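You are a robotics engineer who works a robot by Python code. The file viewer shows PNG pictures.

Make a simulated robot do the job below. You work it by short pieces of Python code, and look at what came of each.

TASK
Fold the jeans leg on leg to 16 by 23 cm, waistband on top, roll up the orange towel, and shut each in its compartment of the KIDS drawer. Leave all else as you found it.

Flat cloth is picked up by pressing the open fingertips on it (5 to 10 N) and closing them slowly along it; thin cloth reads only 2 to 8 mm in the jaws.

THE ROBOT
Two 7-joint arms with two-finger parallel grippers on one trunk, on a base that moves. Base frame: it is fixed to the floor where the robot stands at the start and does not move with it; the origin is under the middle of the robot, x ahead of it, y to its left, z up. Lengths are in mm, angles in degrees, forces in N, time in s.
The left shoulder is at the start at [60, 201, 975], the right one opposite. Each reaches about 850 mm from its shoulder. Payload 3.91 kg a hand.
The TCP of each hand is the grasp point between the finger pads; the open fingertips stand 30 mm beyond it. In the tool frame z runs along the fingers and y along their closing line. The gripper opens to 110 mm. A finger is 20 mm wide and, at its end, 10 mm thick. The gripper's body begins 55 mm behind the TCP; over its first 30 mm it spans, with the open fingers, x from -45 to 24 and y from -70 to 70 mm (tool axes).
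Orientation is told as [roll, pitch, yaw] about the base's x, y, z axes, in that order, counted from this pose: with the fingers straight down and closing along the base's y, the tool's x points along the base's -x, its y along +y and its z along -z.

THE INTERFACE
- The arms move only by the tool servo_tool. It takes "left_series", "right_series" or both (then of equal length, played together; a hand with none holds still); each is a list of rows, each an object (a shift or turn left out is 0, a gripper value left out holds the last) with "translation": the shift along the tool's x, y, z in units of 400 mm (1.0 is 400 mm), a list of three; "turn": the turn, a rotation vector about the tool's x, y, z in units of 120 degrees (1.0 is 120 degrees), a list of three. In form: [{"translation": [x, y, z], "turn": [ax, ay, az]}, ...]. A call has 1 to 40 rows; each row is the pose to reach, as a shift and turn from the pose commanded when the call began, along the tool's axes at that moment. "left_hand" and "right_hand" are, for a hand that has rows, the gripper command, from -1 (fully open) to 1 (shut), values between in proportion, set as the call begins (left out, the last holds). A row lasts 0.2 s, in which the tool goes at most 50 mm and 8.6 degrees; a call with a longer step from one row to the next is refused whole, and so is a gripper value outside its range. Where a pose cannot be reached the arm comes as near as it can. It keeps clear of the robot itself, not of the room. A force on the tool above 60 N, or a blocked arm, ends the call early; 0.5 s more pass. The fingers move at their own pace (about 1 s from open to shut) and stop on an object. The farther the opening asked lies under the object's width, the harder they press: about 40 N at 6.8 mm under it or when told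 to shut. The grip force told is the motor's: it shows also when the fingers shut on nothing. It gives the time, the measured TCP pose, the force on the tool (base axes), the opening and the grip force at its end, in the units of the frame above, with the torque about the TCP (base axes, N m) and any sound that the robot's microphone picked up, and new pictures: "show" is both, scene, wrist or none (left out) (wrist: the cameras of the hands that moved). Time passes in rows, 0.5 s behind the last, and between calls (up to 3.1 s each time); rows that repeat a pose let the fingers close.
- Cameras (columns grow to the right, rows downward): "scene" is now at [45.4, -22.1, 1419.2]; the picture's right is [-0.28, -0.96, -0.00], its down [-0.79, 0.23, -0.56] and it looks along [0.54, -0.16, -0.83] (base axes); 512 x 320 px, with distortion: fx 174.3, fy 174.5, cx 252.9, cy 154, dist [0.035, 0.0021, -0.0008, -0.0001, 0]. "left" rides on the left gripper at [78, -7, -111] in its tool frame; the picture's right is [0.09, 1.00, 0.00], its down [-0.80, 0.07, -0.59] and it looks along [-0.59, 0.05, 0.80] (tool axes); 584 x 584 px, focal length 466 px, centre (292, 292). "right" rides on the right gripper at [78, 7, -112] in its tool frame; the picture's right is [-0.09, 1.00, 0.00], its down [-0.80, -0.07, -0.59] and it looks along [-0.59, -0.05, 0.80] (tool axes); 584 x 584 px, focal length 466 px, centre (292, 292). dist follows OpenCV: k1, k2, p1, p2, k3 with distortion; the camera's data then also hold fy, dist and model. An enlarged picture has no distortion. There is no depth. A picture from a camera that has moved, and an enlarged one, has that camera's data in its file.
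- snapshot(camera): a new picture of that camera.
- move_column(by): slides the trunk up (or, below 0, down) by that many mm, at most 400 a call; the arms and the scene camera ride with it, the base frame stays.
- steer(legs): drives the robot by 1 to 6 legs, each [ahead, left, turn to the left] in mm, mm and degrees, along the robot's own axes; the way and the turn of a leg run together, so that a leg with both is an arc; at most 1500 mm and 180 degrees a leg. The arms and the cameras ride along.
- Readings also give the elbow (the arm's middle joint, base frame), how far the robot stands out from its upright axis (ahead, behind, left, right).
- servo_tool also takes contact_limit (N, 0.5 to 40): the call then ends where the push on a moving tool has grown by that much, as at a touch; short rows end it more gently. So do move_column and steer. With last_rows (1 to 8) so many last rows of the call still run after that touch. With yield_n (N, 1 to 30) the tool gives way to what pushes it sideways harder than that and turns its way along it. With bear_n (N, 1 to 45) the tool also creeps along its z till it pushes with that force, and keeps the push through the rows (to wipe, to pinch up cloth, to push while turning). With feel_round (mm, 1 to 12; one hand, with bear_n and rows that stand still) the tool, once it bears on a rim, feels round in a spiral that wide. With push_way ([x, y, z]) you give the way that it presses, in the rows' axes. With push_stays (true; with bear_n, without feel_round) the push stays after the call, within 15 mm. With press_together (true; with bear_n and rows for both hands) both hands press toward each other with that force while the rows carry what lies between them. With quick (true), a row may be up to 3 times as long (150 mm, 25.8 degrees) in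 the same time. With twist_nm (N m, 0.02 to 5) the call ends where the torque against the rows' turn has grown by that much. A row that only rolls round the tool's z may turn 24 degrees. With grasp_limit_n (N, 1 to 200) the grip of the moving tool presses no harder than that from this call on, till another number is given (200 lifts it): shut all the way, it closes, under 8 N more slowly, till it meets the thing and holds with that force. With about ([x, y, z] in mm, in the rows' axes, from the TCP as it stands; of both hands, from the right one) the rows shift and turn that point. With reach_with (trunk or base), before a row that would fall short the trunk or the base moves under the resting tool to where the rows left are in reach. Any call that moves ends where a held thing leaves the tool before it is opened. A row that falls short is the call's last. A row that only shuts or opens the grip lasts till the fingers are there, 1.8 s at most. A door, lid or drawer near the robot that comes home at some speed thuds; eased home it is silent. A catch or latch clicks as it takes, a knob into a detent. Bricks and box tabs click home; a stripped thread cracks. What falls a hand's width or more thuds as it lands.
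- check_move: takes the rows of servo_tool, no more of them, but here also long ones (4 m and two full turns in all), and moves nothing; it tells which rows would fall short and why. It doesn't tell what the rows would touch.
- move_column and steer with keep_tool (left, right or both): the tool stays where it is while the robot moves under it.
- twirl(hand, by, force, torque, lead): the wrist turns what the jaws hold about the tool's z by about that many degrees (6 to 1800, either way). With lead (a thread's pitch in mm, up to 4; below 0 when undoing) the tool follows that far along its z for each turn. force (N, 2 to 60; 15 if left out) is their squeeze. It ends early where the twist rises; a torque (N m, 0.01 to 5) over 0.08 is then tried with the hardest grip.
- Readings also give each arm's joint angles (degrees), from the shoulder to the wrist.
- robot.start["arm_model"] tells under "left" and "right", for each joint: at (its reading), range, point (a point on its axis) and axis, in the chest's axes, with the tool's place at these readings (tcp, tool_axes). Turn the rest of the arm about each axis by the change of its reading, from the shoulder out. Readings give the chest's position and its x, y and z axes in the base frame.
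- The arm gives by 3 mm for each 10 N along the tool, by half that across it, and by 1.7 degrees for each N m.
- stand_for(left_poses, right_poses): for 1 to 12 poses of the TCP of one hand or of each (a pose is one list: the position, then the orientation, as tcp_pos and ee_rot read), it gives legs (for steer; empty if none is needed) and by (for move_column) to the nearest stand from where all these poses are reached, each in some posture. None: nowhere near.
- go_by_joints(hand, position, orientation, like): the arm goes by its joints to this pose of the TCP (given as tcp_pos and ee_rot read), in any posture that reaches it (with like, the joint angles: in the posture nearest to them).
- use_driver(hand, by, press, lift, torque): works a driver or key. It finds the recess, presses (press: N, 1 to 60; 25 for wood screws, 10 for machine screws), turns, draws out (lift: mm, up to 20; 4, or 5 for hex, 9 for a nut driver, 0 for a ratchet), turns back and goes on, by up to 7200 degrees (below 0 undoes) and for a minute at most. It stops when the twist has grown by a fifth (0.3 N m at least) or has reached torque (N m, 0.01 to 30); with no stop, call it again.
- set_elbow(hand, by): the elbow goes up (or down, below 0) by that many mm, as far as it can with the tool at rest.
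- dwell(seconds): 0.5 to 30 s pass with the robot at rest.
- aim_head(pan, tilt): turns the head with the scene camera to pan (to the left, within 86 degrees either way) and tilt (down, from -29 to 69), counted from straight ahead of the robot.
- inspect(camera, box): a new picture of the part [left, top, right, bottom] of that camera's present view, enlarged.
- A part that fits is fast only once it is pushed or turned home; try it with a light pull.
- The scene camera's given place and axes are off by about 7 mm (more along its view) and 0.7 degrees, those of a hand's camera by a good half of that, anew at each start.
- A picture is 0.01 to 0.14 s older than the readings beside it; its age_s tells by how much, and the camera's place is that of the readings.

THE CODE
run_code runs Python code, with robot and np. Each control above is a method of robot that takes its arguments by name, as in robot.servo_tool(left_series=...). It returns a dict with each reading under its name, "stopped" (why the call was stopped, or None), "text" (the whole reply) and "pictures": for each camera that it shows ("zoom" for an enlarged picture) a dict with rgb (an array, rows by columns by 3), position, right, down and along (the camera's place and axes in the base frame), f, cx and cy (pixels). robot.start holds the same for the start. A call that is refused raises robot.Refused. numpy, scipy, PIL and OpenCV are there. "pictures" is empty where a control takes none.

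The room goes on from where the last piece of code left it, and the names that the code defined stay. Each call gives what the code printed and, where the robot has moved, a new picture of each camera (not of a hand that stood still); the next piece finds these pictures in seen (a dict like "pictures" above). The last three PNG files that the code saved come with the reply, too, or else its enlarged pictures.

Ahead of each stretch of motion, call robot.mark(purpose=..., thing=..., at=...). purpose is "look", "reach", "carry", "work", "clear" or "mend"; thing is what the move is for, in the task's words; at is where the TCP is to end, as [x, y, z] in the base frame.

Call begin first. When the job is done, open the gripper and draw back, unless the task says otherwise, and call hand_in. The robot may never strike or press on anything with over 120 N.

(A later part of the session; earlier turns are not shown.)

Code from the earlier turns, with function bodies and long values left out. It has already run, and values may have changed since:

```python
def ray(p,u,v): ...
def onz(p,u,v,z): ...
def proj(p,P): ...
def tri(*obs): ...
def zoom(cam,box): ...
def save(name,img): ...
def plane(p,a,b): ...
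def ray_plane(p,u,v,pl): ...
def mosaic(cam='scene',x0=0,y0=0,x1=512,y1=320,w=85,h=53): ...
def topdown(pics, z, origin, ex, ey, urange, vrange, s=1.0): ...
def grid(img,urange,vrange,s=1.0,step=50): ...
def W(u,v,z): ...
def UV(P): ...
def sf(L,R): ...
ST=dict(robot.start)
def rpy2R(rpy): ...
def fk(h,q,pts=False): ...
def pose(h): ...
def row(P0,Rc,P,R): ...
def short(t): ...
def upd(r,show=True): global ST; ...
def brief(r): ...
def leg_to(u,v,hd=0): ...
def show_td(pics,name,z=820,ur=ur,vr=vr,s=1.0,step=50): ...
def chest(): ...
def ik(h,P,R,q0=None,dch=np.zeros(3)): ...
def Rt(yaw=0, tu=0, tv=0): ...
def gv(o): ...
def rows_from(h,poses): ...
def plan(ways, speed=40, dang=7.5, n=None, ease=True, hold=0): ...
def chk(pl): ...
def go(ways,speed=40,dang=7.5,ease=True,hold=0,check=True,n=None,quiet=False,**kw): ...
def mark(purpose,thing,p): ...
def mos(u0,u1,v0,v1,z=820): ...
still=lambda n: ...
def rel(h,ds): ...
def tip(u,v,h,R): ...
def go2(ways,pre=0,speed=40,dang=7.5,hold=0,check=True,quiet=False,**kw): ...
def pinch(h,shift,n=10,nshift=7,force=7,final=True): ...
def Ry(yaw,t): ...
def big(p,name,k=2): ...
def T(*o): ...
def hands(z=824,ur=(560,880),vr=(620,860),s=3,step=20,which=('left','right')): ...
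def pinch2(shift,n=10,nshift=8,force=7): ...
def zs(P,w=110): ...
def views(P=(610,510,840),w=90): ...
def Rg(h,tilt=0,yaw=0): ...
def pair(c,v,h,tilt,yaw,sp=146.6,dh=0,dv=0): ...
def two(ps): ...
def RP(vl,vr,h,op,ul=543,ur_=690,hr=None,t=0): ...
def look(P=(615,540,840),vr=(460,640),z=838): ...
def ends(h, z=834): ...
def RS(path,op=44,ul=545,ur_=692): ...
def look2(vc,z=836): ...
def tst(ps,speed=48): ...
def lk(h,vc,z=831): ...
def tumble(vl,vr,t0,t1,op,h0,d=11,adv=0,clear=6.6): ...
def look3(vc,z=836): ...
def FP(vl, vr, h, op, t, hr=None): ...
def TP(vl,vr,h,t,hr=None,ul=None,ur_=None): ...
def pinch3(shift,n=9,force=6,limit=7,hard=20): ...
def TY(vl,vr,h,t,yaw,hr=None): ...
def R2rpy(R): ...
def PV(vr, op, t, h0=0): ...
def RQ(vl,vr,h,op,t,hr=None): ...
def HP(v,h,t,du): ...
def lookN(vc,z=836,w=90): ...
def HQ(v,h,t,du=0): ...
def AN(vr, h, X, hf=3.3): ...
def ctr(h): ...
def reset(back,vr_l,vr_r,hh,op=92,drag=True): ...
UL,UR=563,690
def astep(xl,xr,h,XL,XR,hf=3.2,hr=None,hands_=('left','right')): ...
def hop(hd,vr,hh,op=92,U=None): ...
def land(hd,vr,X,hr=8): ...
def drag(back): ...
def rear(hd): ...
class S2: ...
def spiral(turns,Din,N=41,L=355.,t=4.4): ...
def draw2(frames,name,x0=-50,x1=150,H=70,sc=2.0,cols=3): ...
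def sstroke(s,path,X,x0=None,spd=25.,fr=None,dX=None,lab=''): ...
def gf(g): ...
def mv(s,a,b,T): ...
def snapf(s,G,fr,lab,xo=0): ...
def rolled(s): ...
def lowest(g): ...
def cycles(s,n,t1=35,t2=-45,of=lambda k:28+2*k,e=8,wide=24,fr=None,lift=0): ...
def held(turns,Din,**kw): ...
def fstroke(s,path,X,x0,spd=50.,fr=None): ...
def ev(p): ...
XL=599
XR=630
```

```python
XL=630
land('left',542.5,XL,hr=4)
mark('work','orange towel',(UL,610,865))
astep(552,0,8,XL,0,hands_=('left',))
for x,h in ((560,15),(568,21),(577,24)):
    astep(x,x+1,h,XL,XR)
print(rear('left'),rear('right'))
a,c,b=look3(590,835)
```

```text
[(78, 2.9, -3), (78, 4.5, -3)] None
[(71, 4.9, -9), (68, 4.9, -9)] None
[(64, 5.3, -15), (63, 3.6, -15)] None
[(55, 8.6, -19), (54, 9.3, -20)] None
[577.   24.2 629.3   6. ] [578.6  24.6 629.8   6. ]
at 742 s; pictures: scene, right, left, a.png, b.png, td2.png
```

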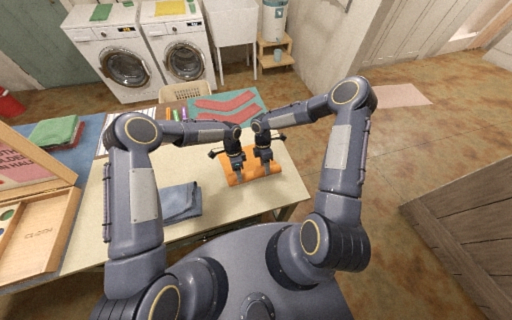

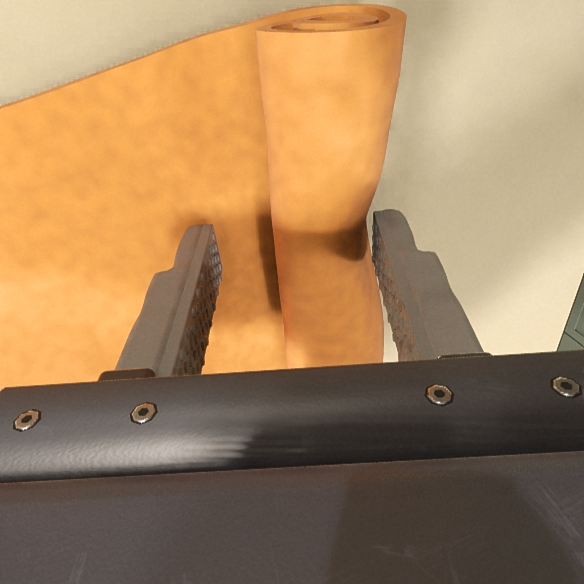

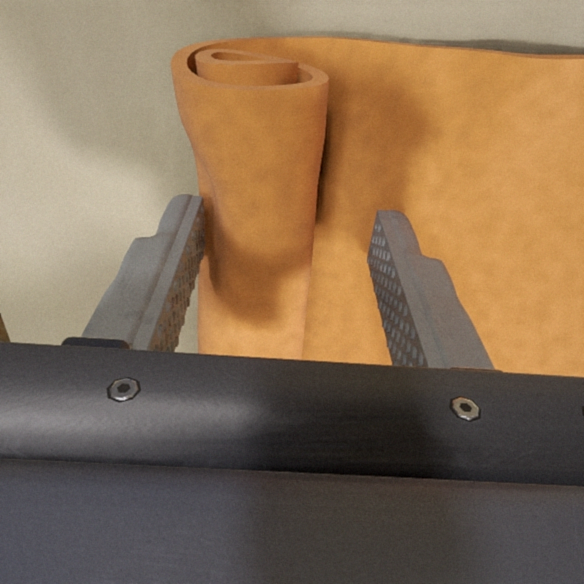

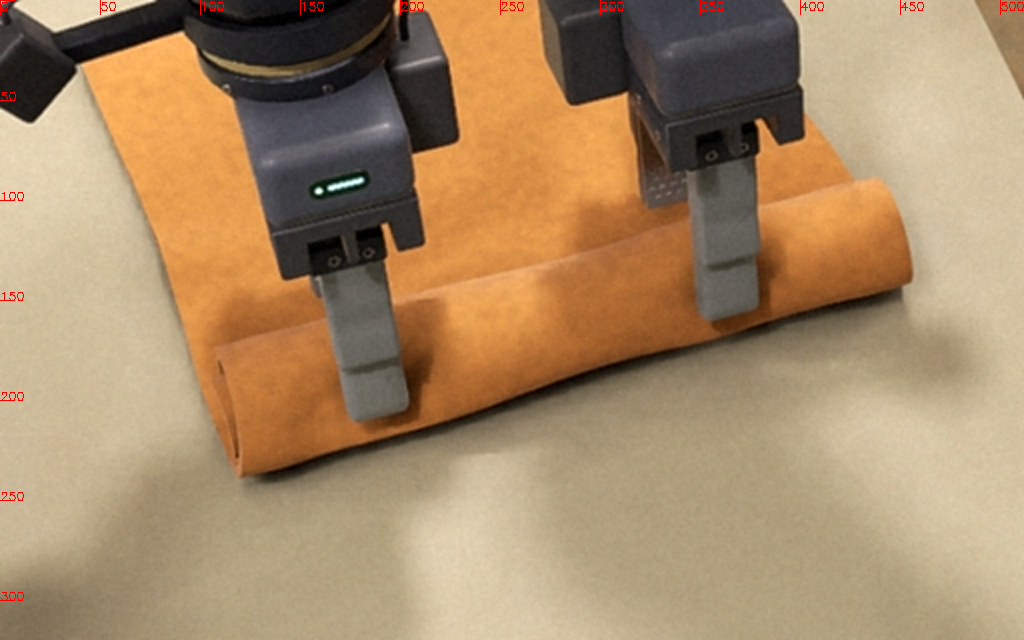

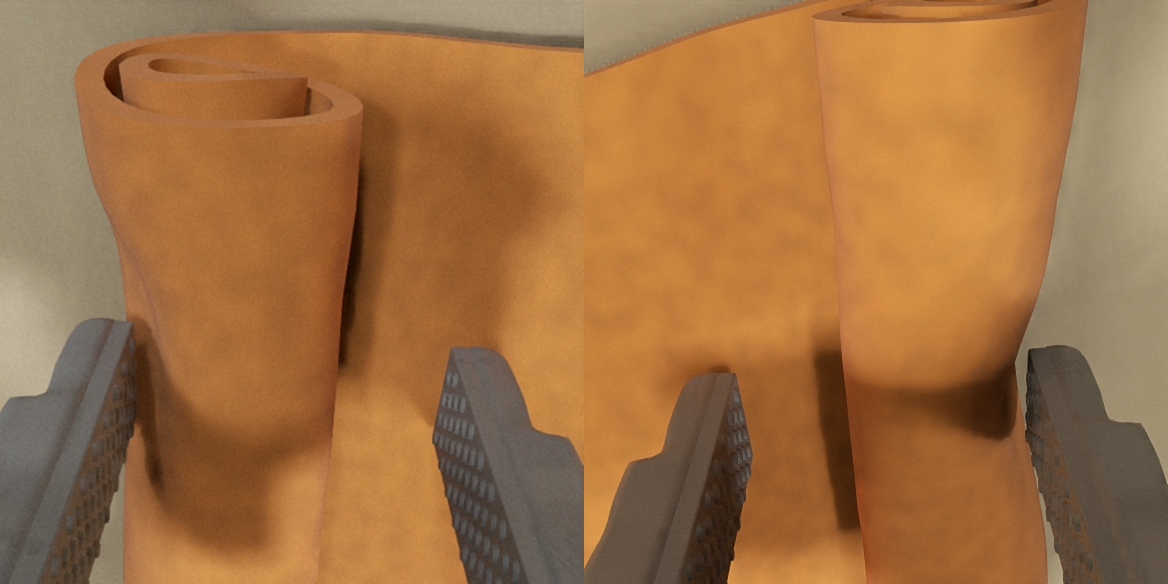

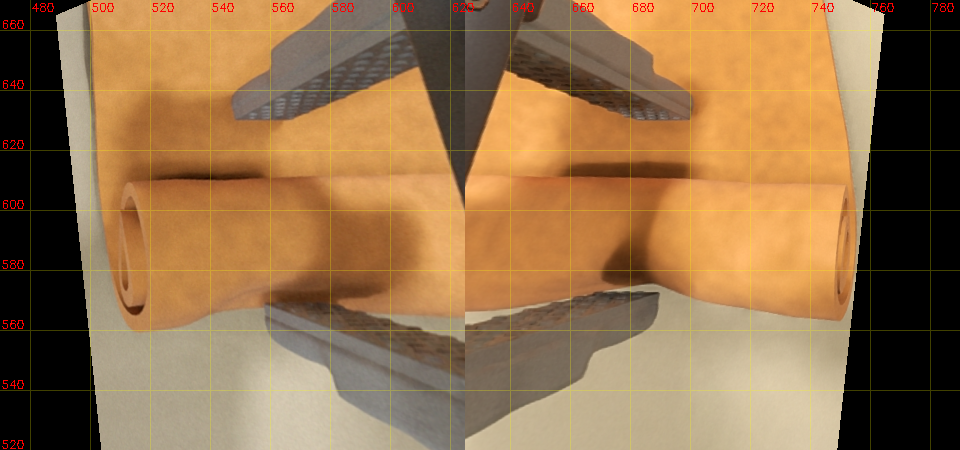

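```python
for x,h in ((586,26),(595,26.5),(601,26)):
    astep(x,x+1,h,XL,XR)
print(rear('left'),rear('right'))
a,c,b=look3(600,836)
```

```text
[(48, 7.4, -23), (47, 7.3, -24)] None
[(37, 6.5, -29), (39, 9.3, -30)] None
[(33, 8.7, -33), (33, 8.7, -33)] None
[602.   26.1 629.8   8.2] [602.   26.1 629.8   8.1]
at 745 s; pictures: scene, right, left, a.png, b.png, td2.png
```

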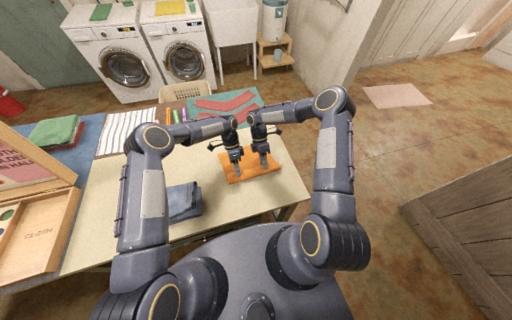

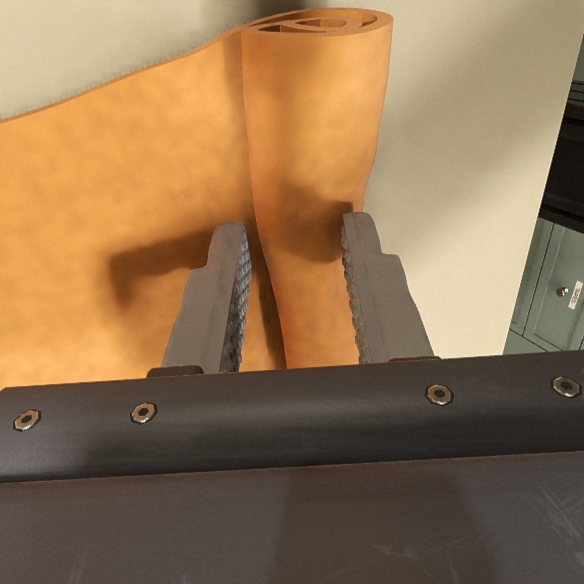

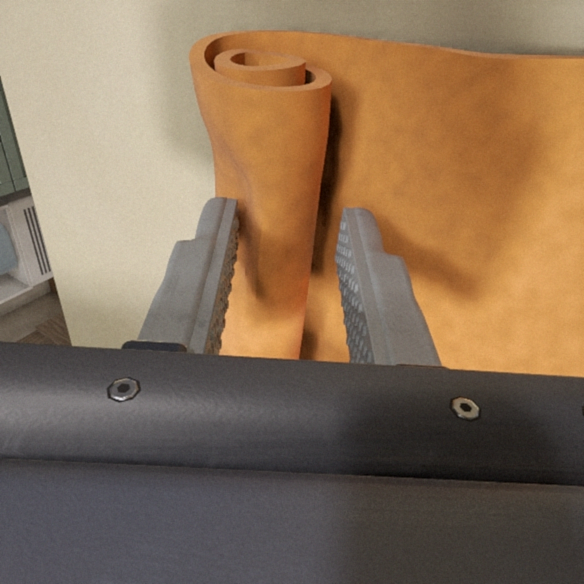

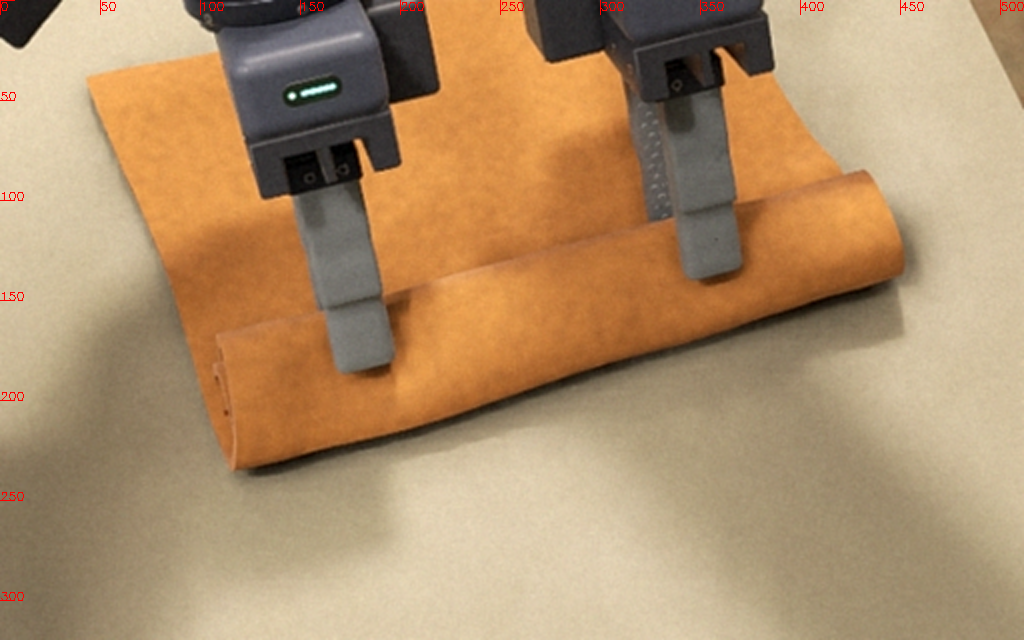

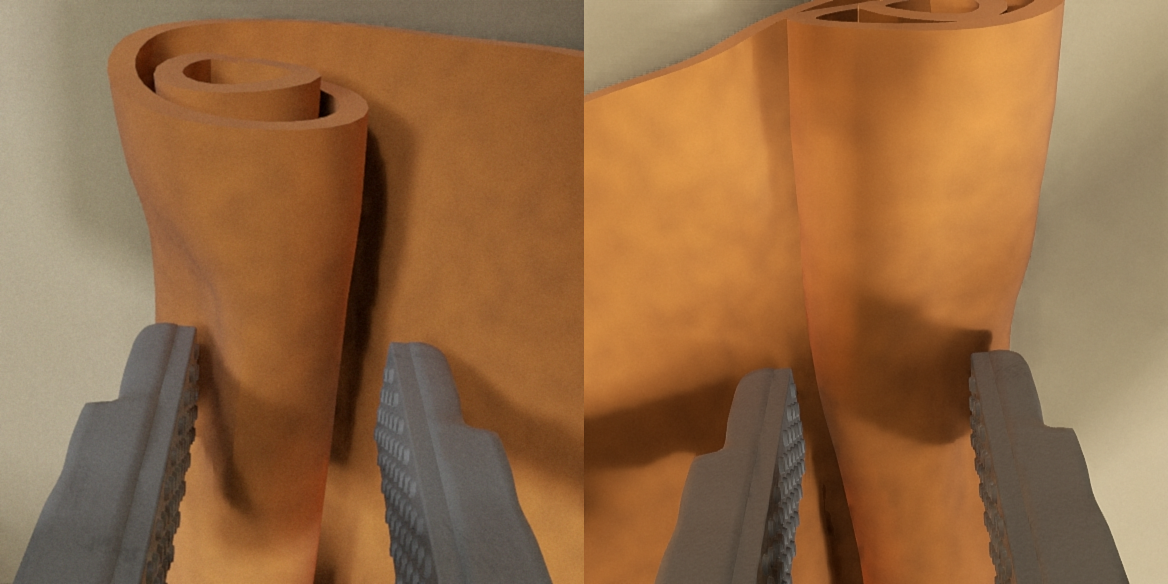

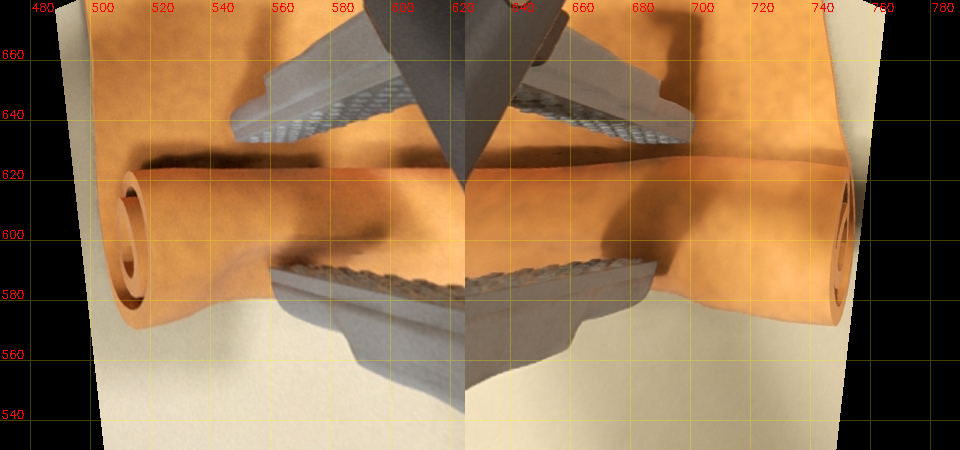

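```python
hop('right',564,43,op=98)
print(rear('right'))
lk('right',605,837)
```

```text
rows 3 every row is in reach
[563.9  46.4 662.3  40.7]
at 747 s; pictures: scene, right, td2.png, a.png
```

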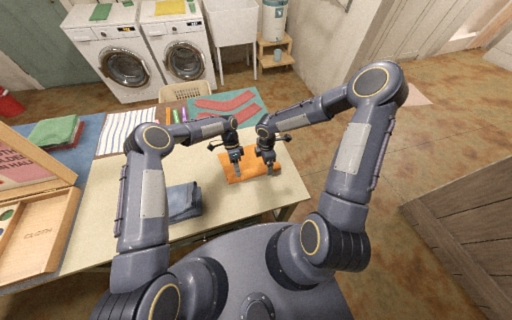

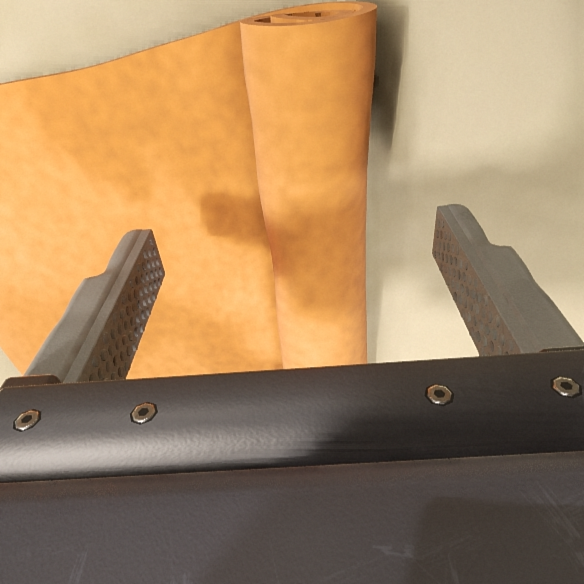

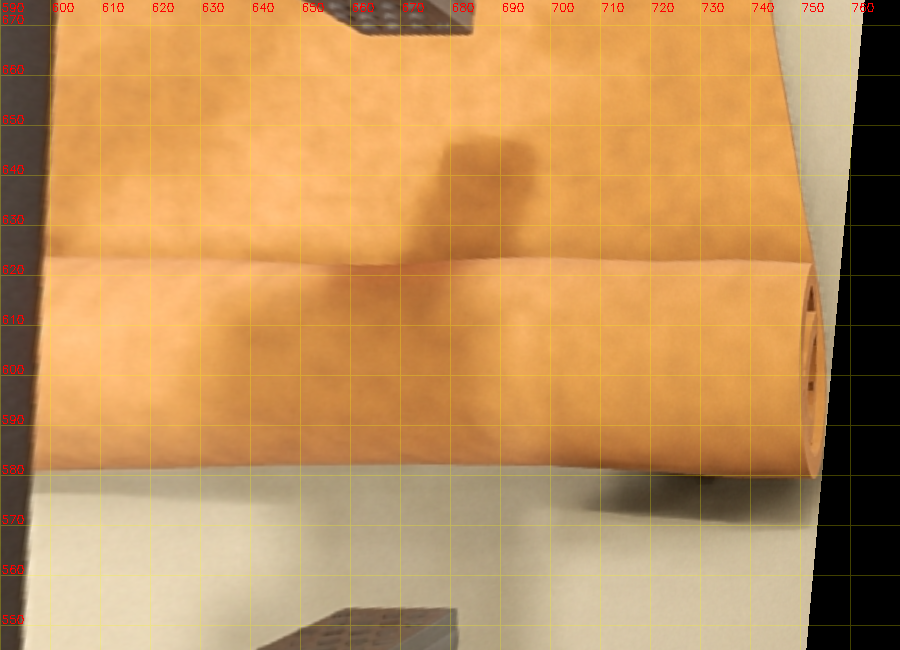

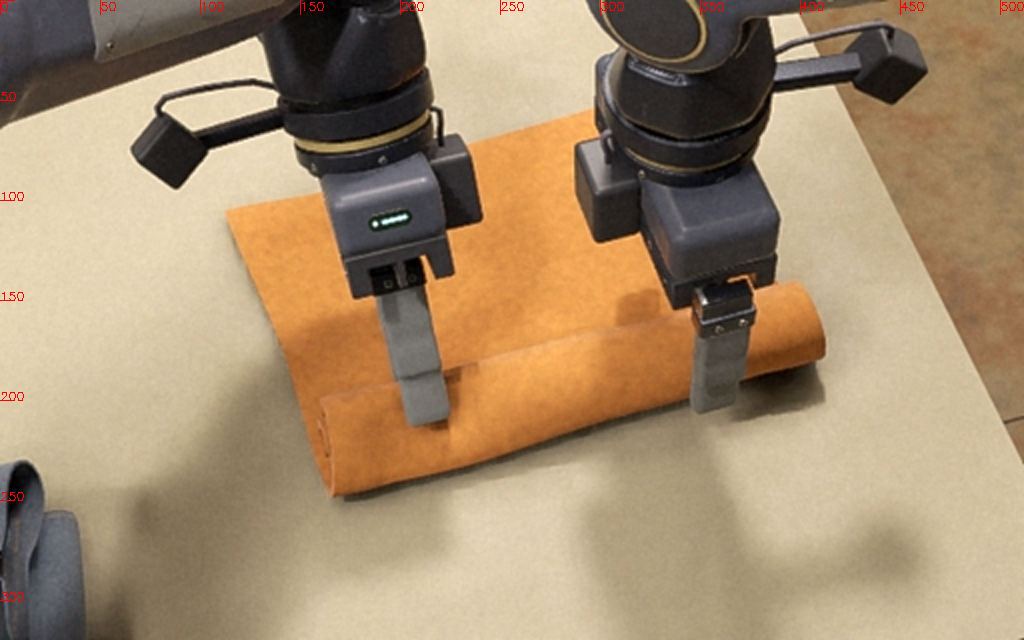

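```python
XR=667
land('right',578.5,XR,hr=4)
print(rear('right'),ST['right_wrist_force'])
mark('work','orange towel',(UR,627,856))
astep(0,586,8,0,XR,hands_=('right',))
print(rear('right'))
hop('left',564,44,op=98)
lk('left',605,837)
a=zs((625,690,825),150)
show_td([a],'td1.png',z=824,ur=(460,800),vr=(540,830),s=2.5,step=20)
```

```text
[578.7   5.1 667.1   3.4] [-1.0, -0.1, 3.2]
[(33, 8.8, -33), (82, 4.8, -3)] None
[586.2   7.9 667.6   3.4]
rows 3 every row is in reach
at 752 s; pictures: scene, right, left, td2.png, a.png, td1.png
```

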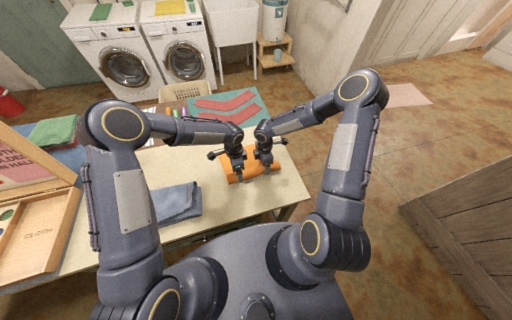

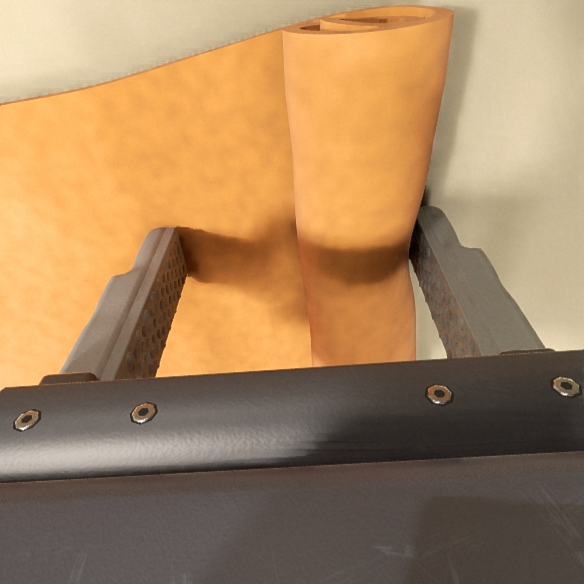

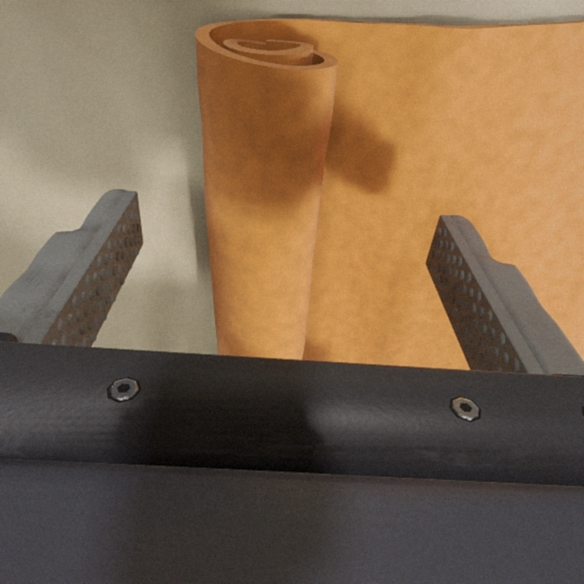

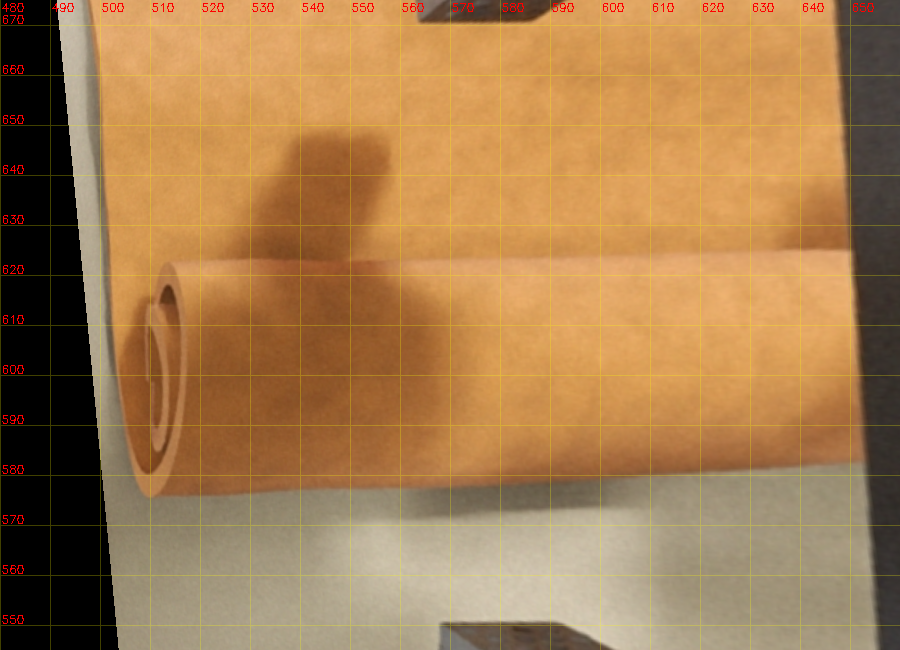

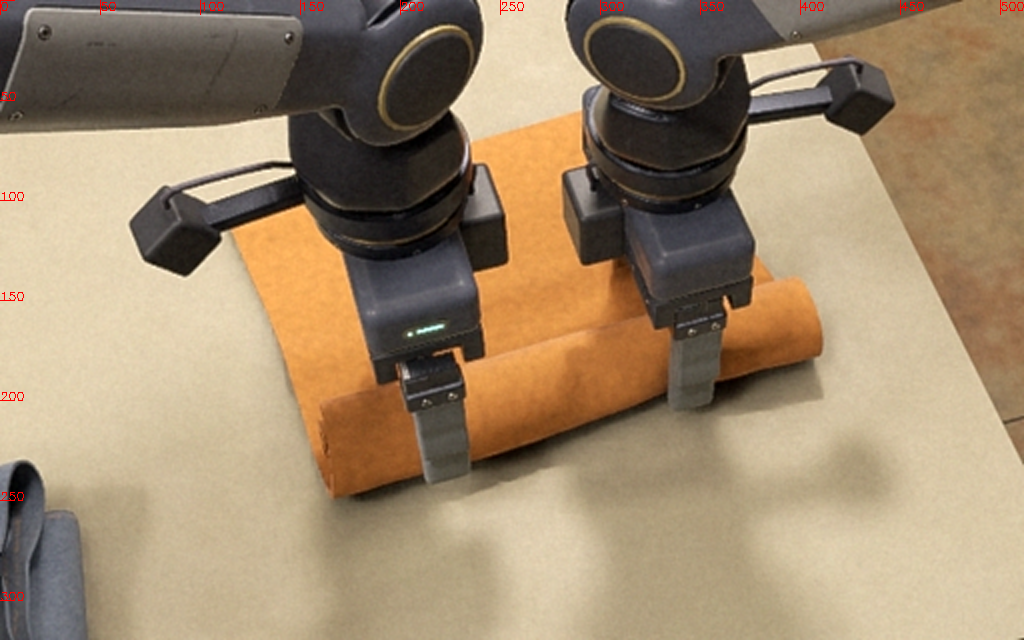

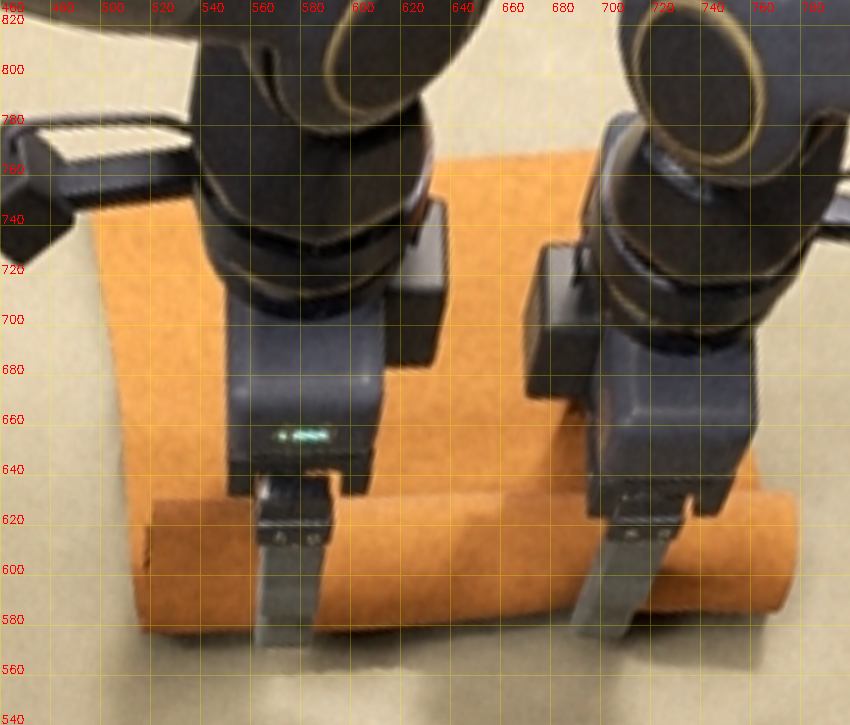

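```python
XL=661
land('left',575,XL,hr=4)
mark('work','orange towel',(UL,640,865))
astep(583,0,8,XL,0,hands_=('left',))
for x,d,h in ((591,4,15),(599,5,21),(608,6,25)):
    astep(x,x+d,h,XL,XR)
print(rear('left'),rear('right'))
a,c,b=look3(625,836)
```

```text
[(76, 3.2, -3), (81, 4.8, -3)] None
[(71, 3.1, -9), (71, 4.7, -8)] None
[(64, 6.8, -15), (65, 5.5, -14)] None
[(54, 6.3, -20), (54, 5.8, -20)] None
[609.4  24.3 660.1   6. ] [616.6  24.9 667.8   6.2]
at 757 s; pictures: scene, right, left, a.png, b.png, td2.png
```

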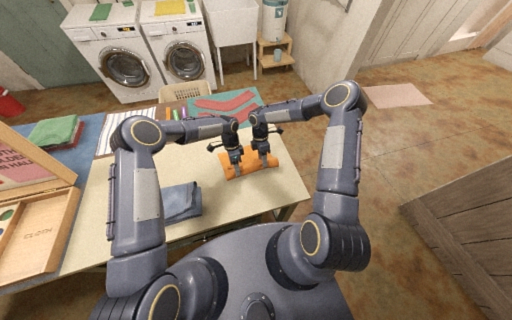

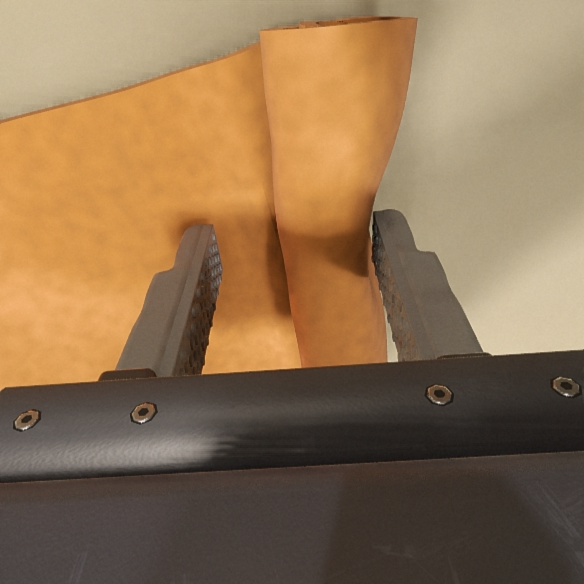

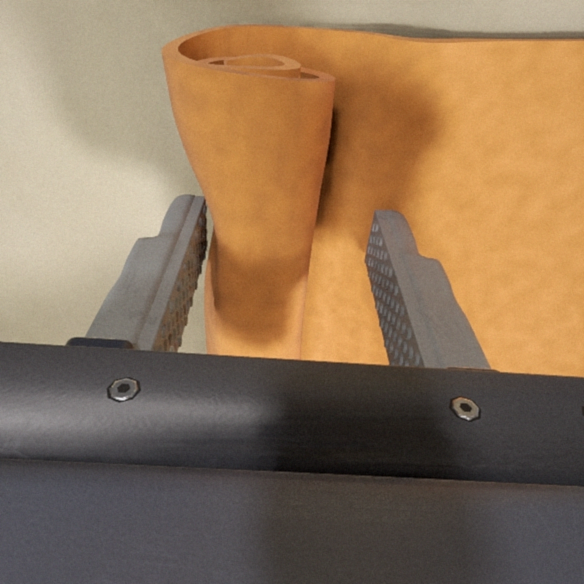

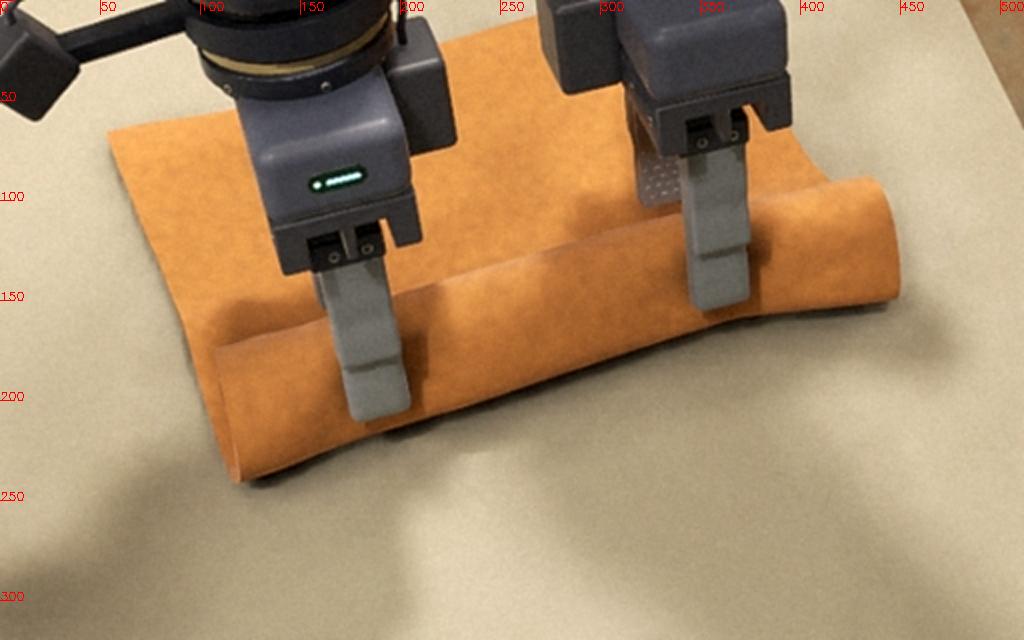

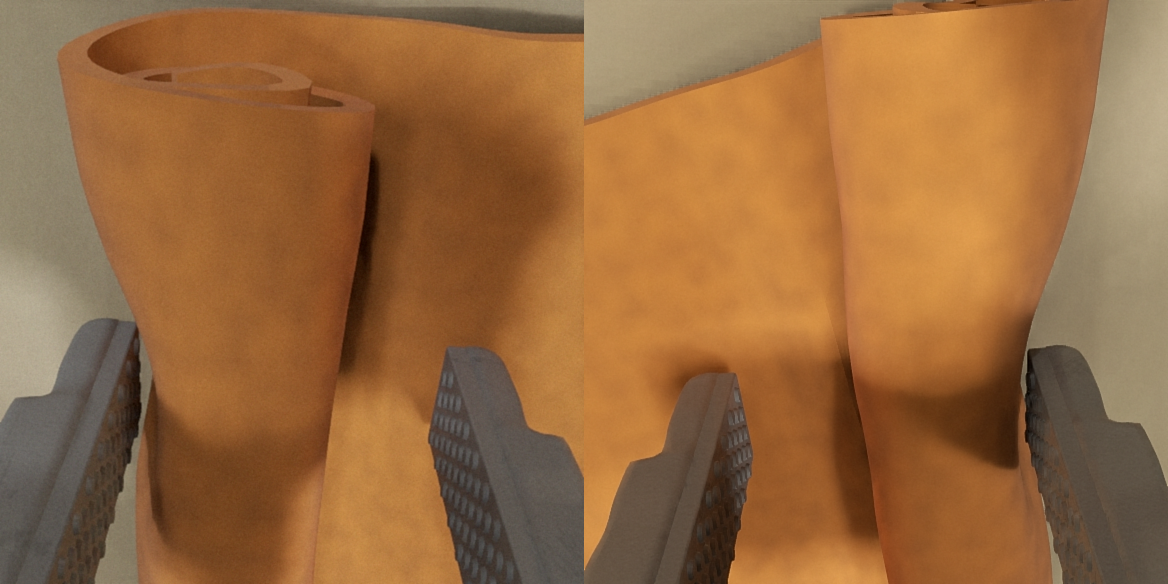

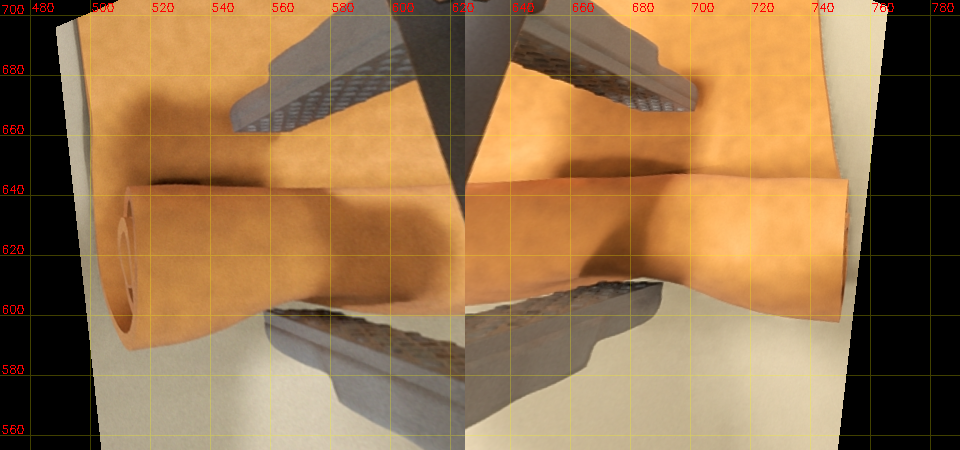

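```python
for x,d,h in ((617,6,28),(625,7,29.5),(632,7,29.5)):
    astep(x,x+d,h,XL,XR)
print(rear('left'),rear('right'))
a,c,b=look3(635,837)
```

```text
[(49, 7.3, -26), (49, 8.1, -26)] None
[(42, 7.1, -31), (41, 8.0, -32)] None
[(34, 8.0, -37), (33, 7.4, -37)] None
[634.1  29.  661.5   8.6] [640.7  28.6 667.1   8.7]
at 760 s; pictures: scene, right, left, a.png, b.png, td2.png
```

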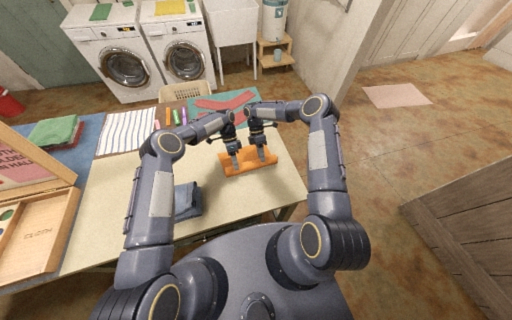

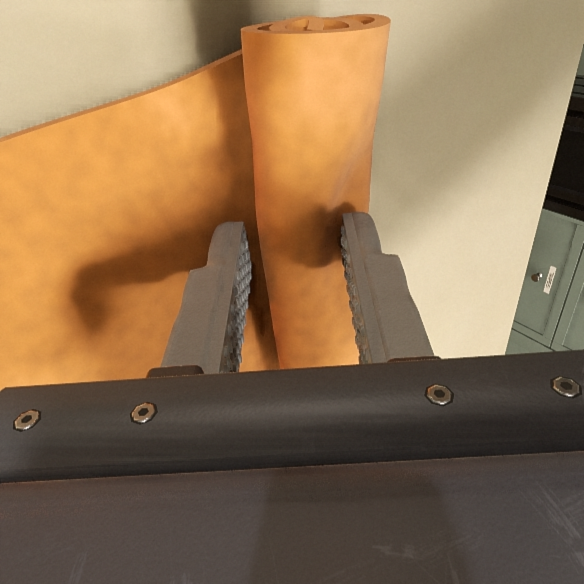

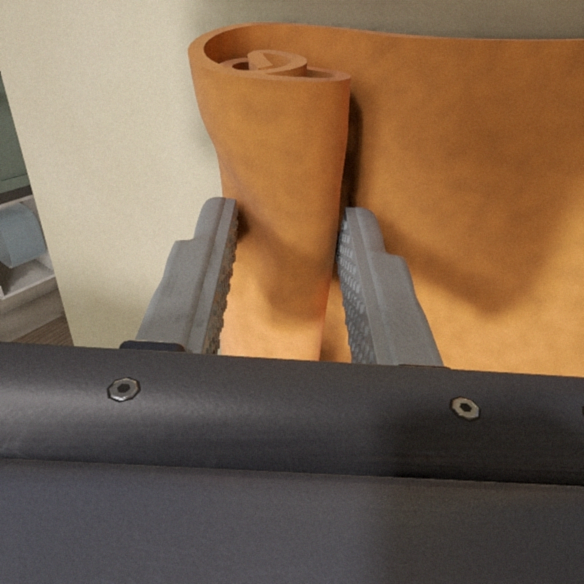

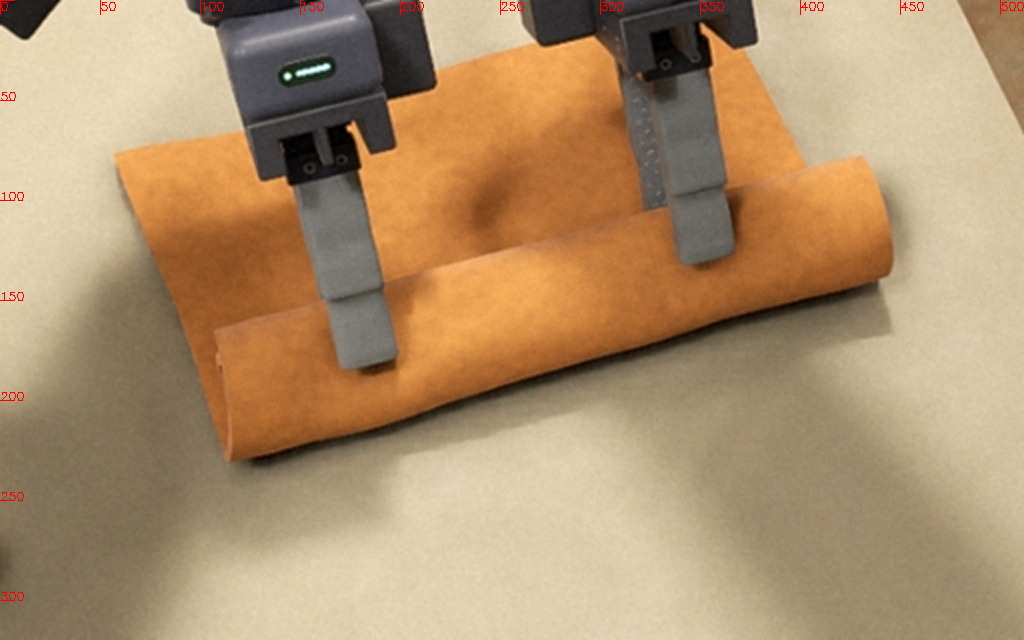

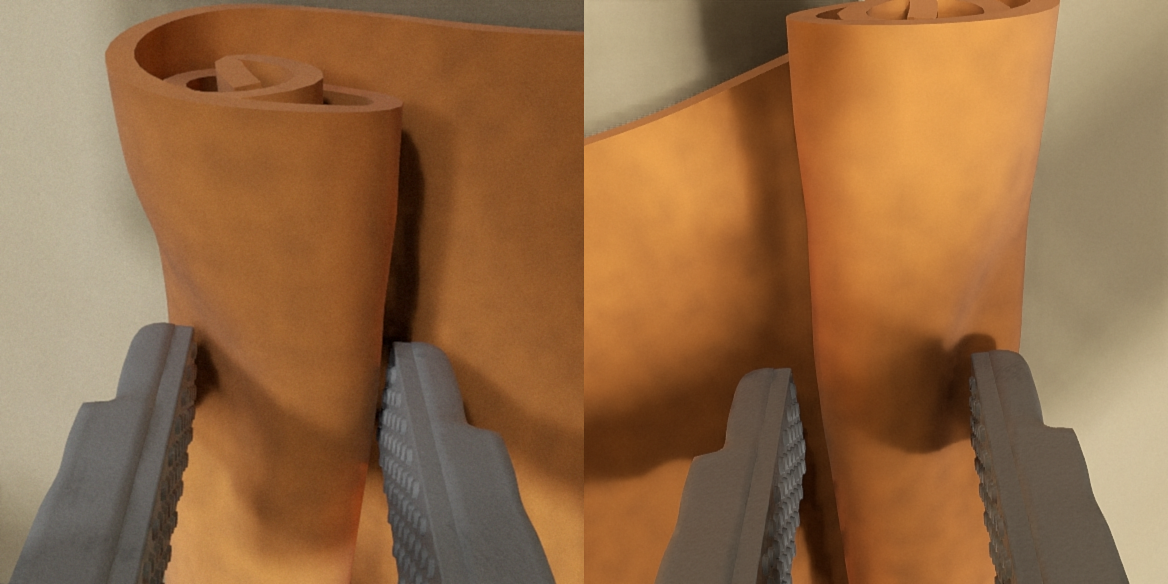

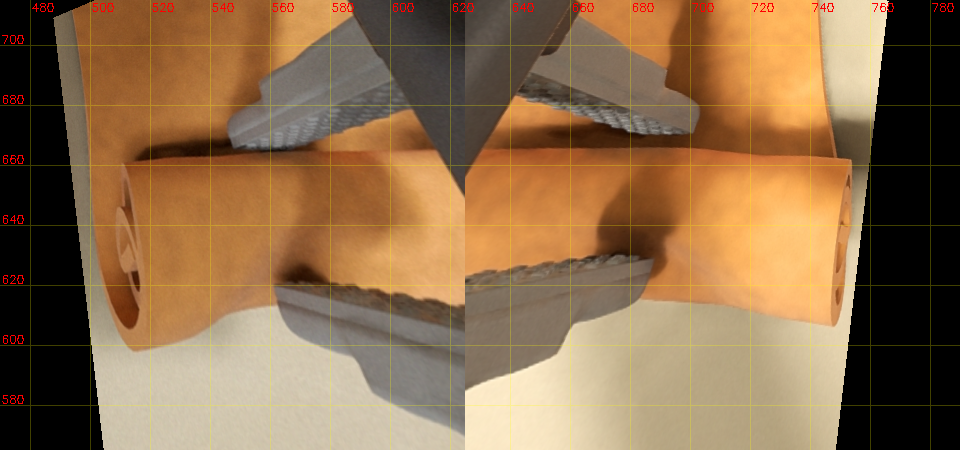

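```python
UR=696
hop('right',600,48,op=102)
print(rear('right'))
lk('right',640,838)
```

```text
rows 4 every row is in reach
[599.7  51.8 701.7  45.7]
at 762 s; pictures: scene, right, td2.png, a.png
```

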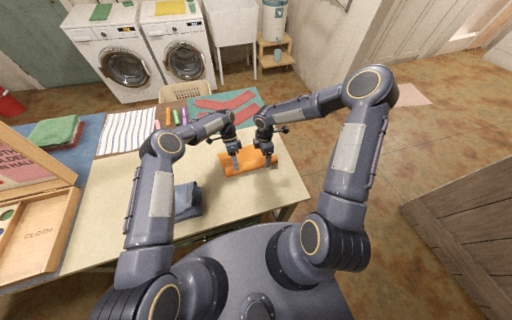

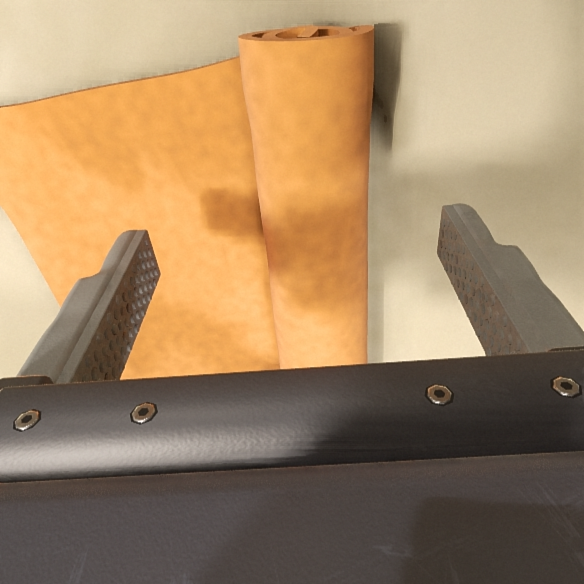

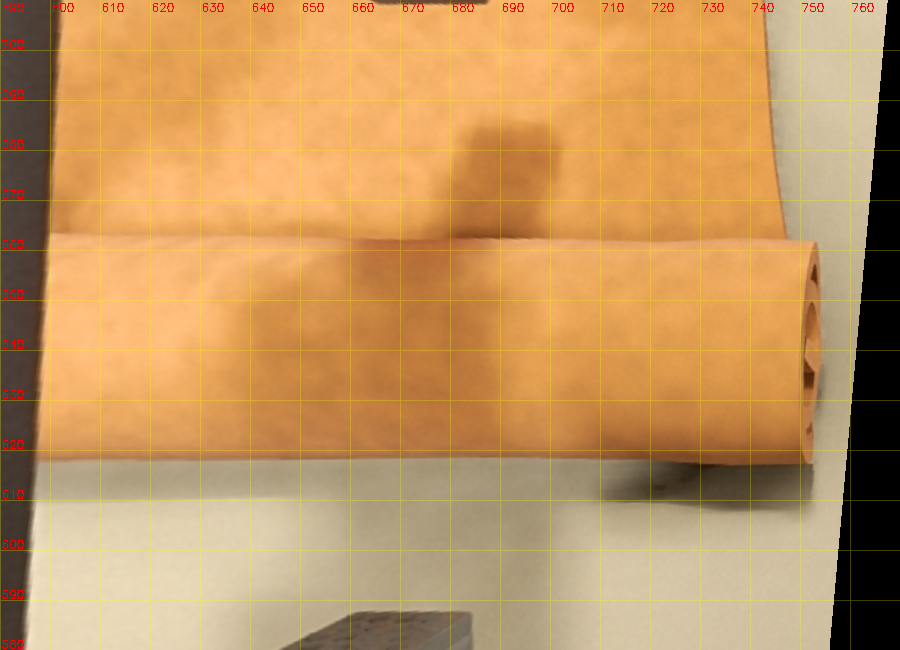

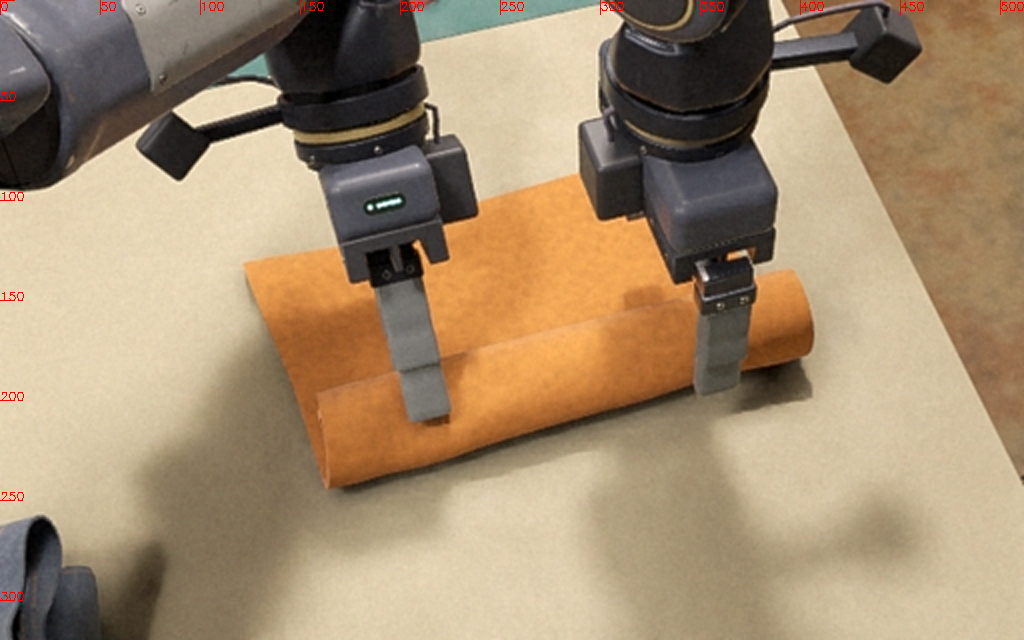

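```python
XR=709
land('right',615,XR,hr=4)
print(rear('right'),ST['right_wrist_force'])
mark('work','orange towel',(UR,666,856))
astep(0,623,8,0,XR,hands_=('right',))
print(rear('right'))
UL=552
hop('left',597,49,op=102)
lk('left',640,838)
```

```text
[615.7   4.7 709.4   3.3] [-0.9, -0.8, 3.5]
[(36, 9.1, -37), (84, 4.6, -3)] None
[624.6   7.5 708.2   3.2]
rows 4 every row is in reach
at 769 s; pictures: scene, right, left, td2.png, a.png
```

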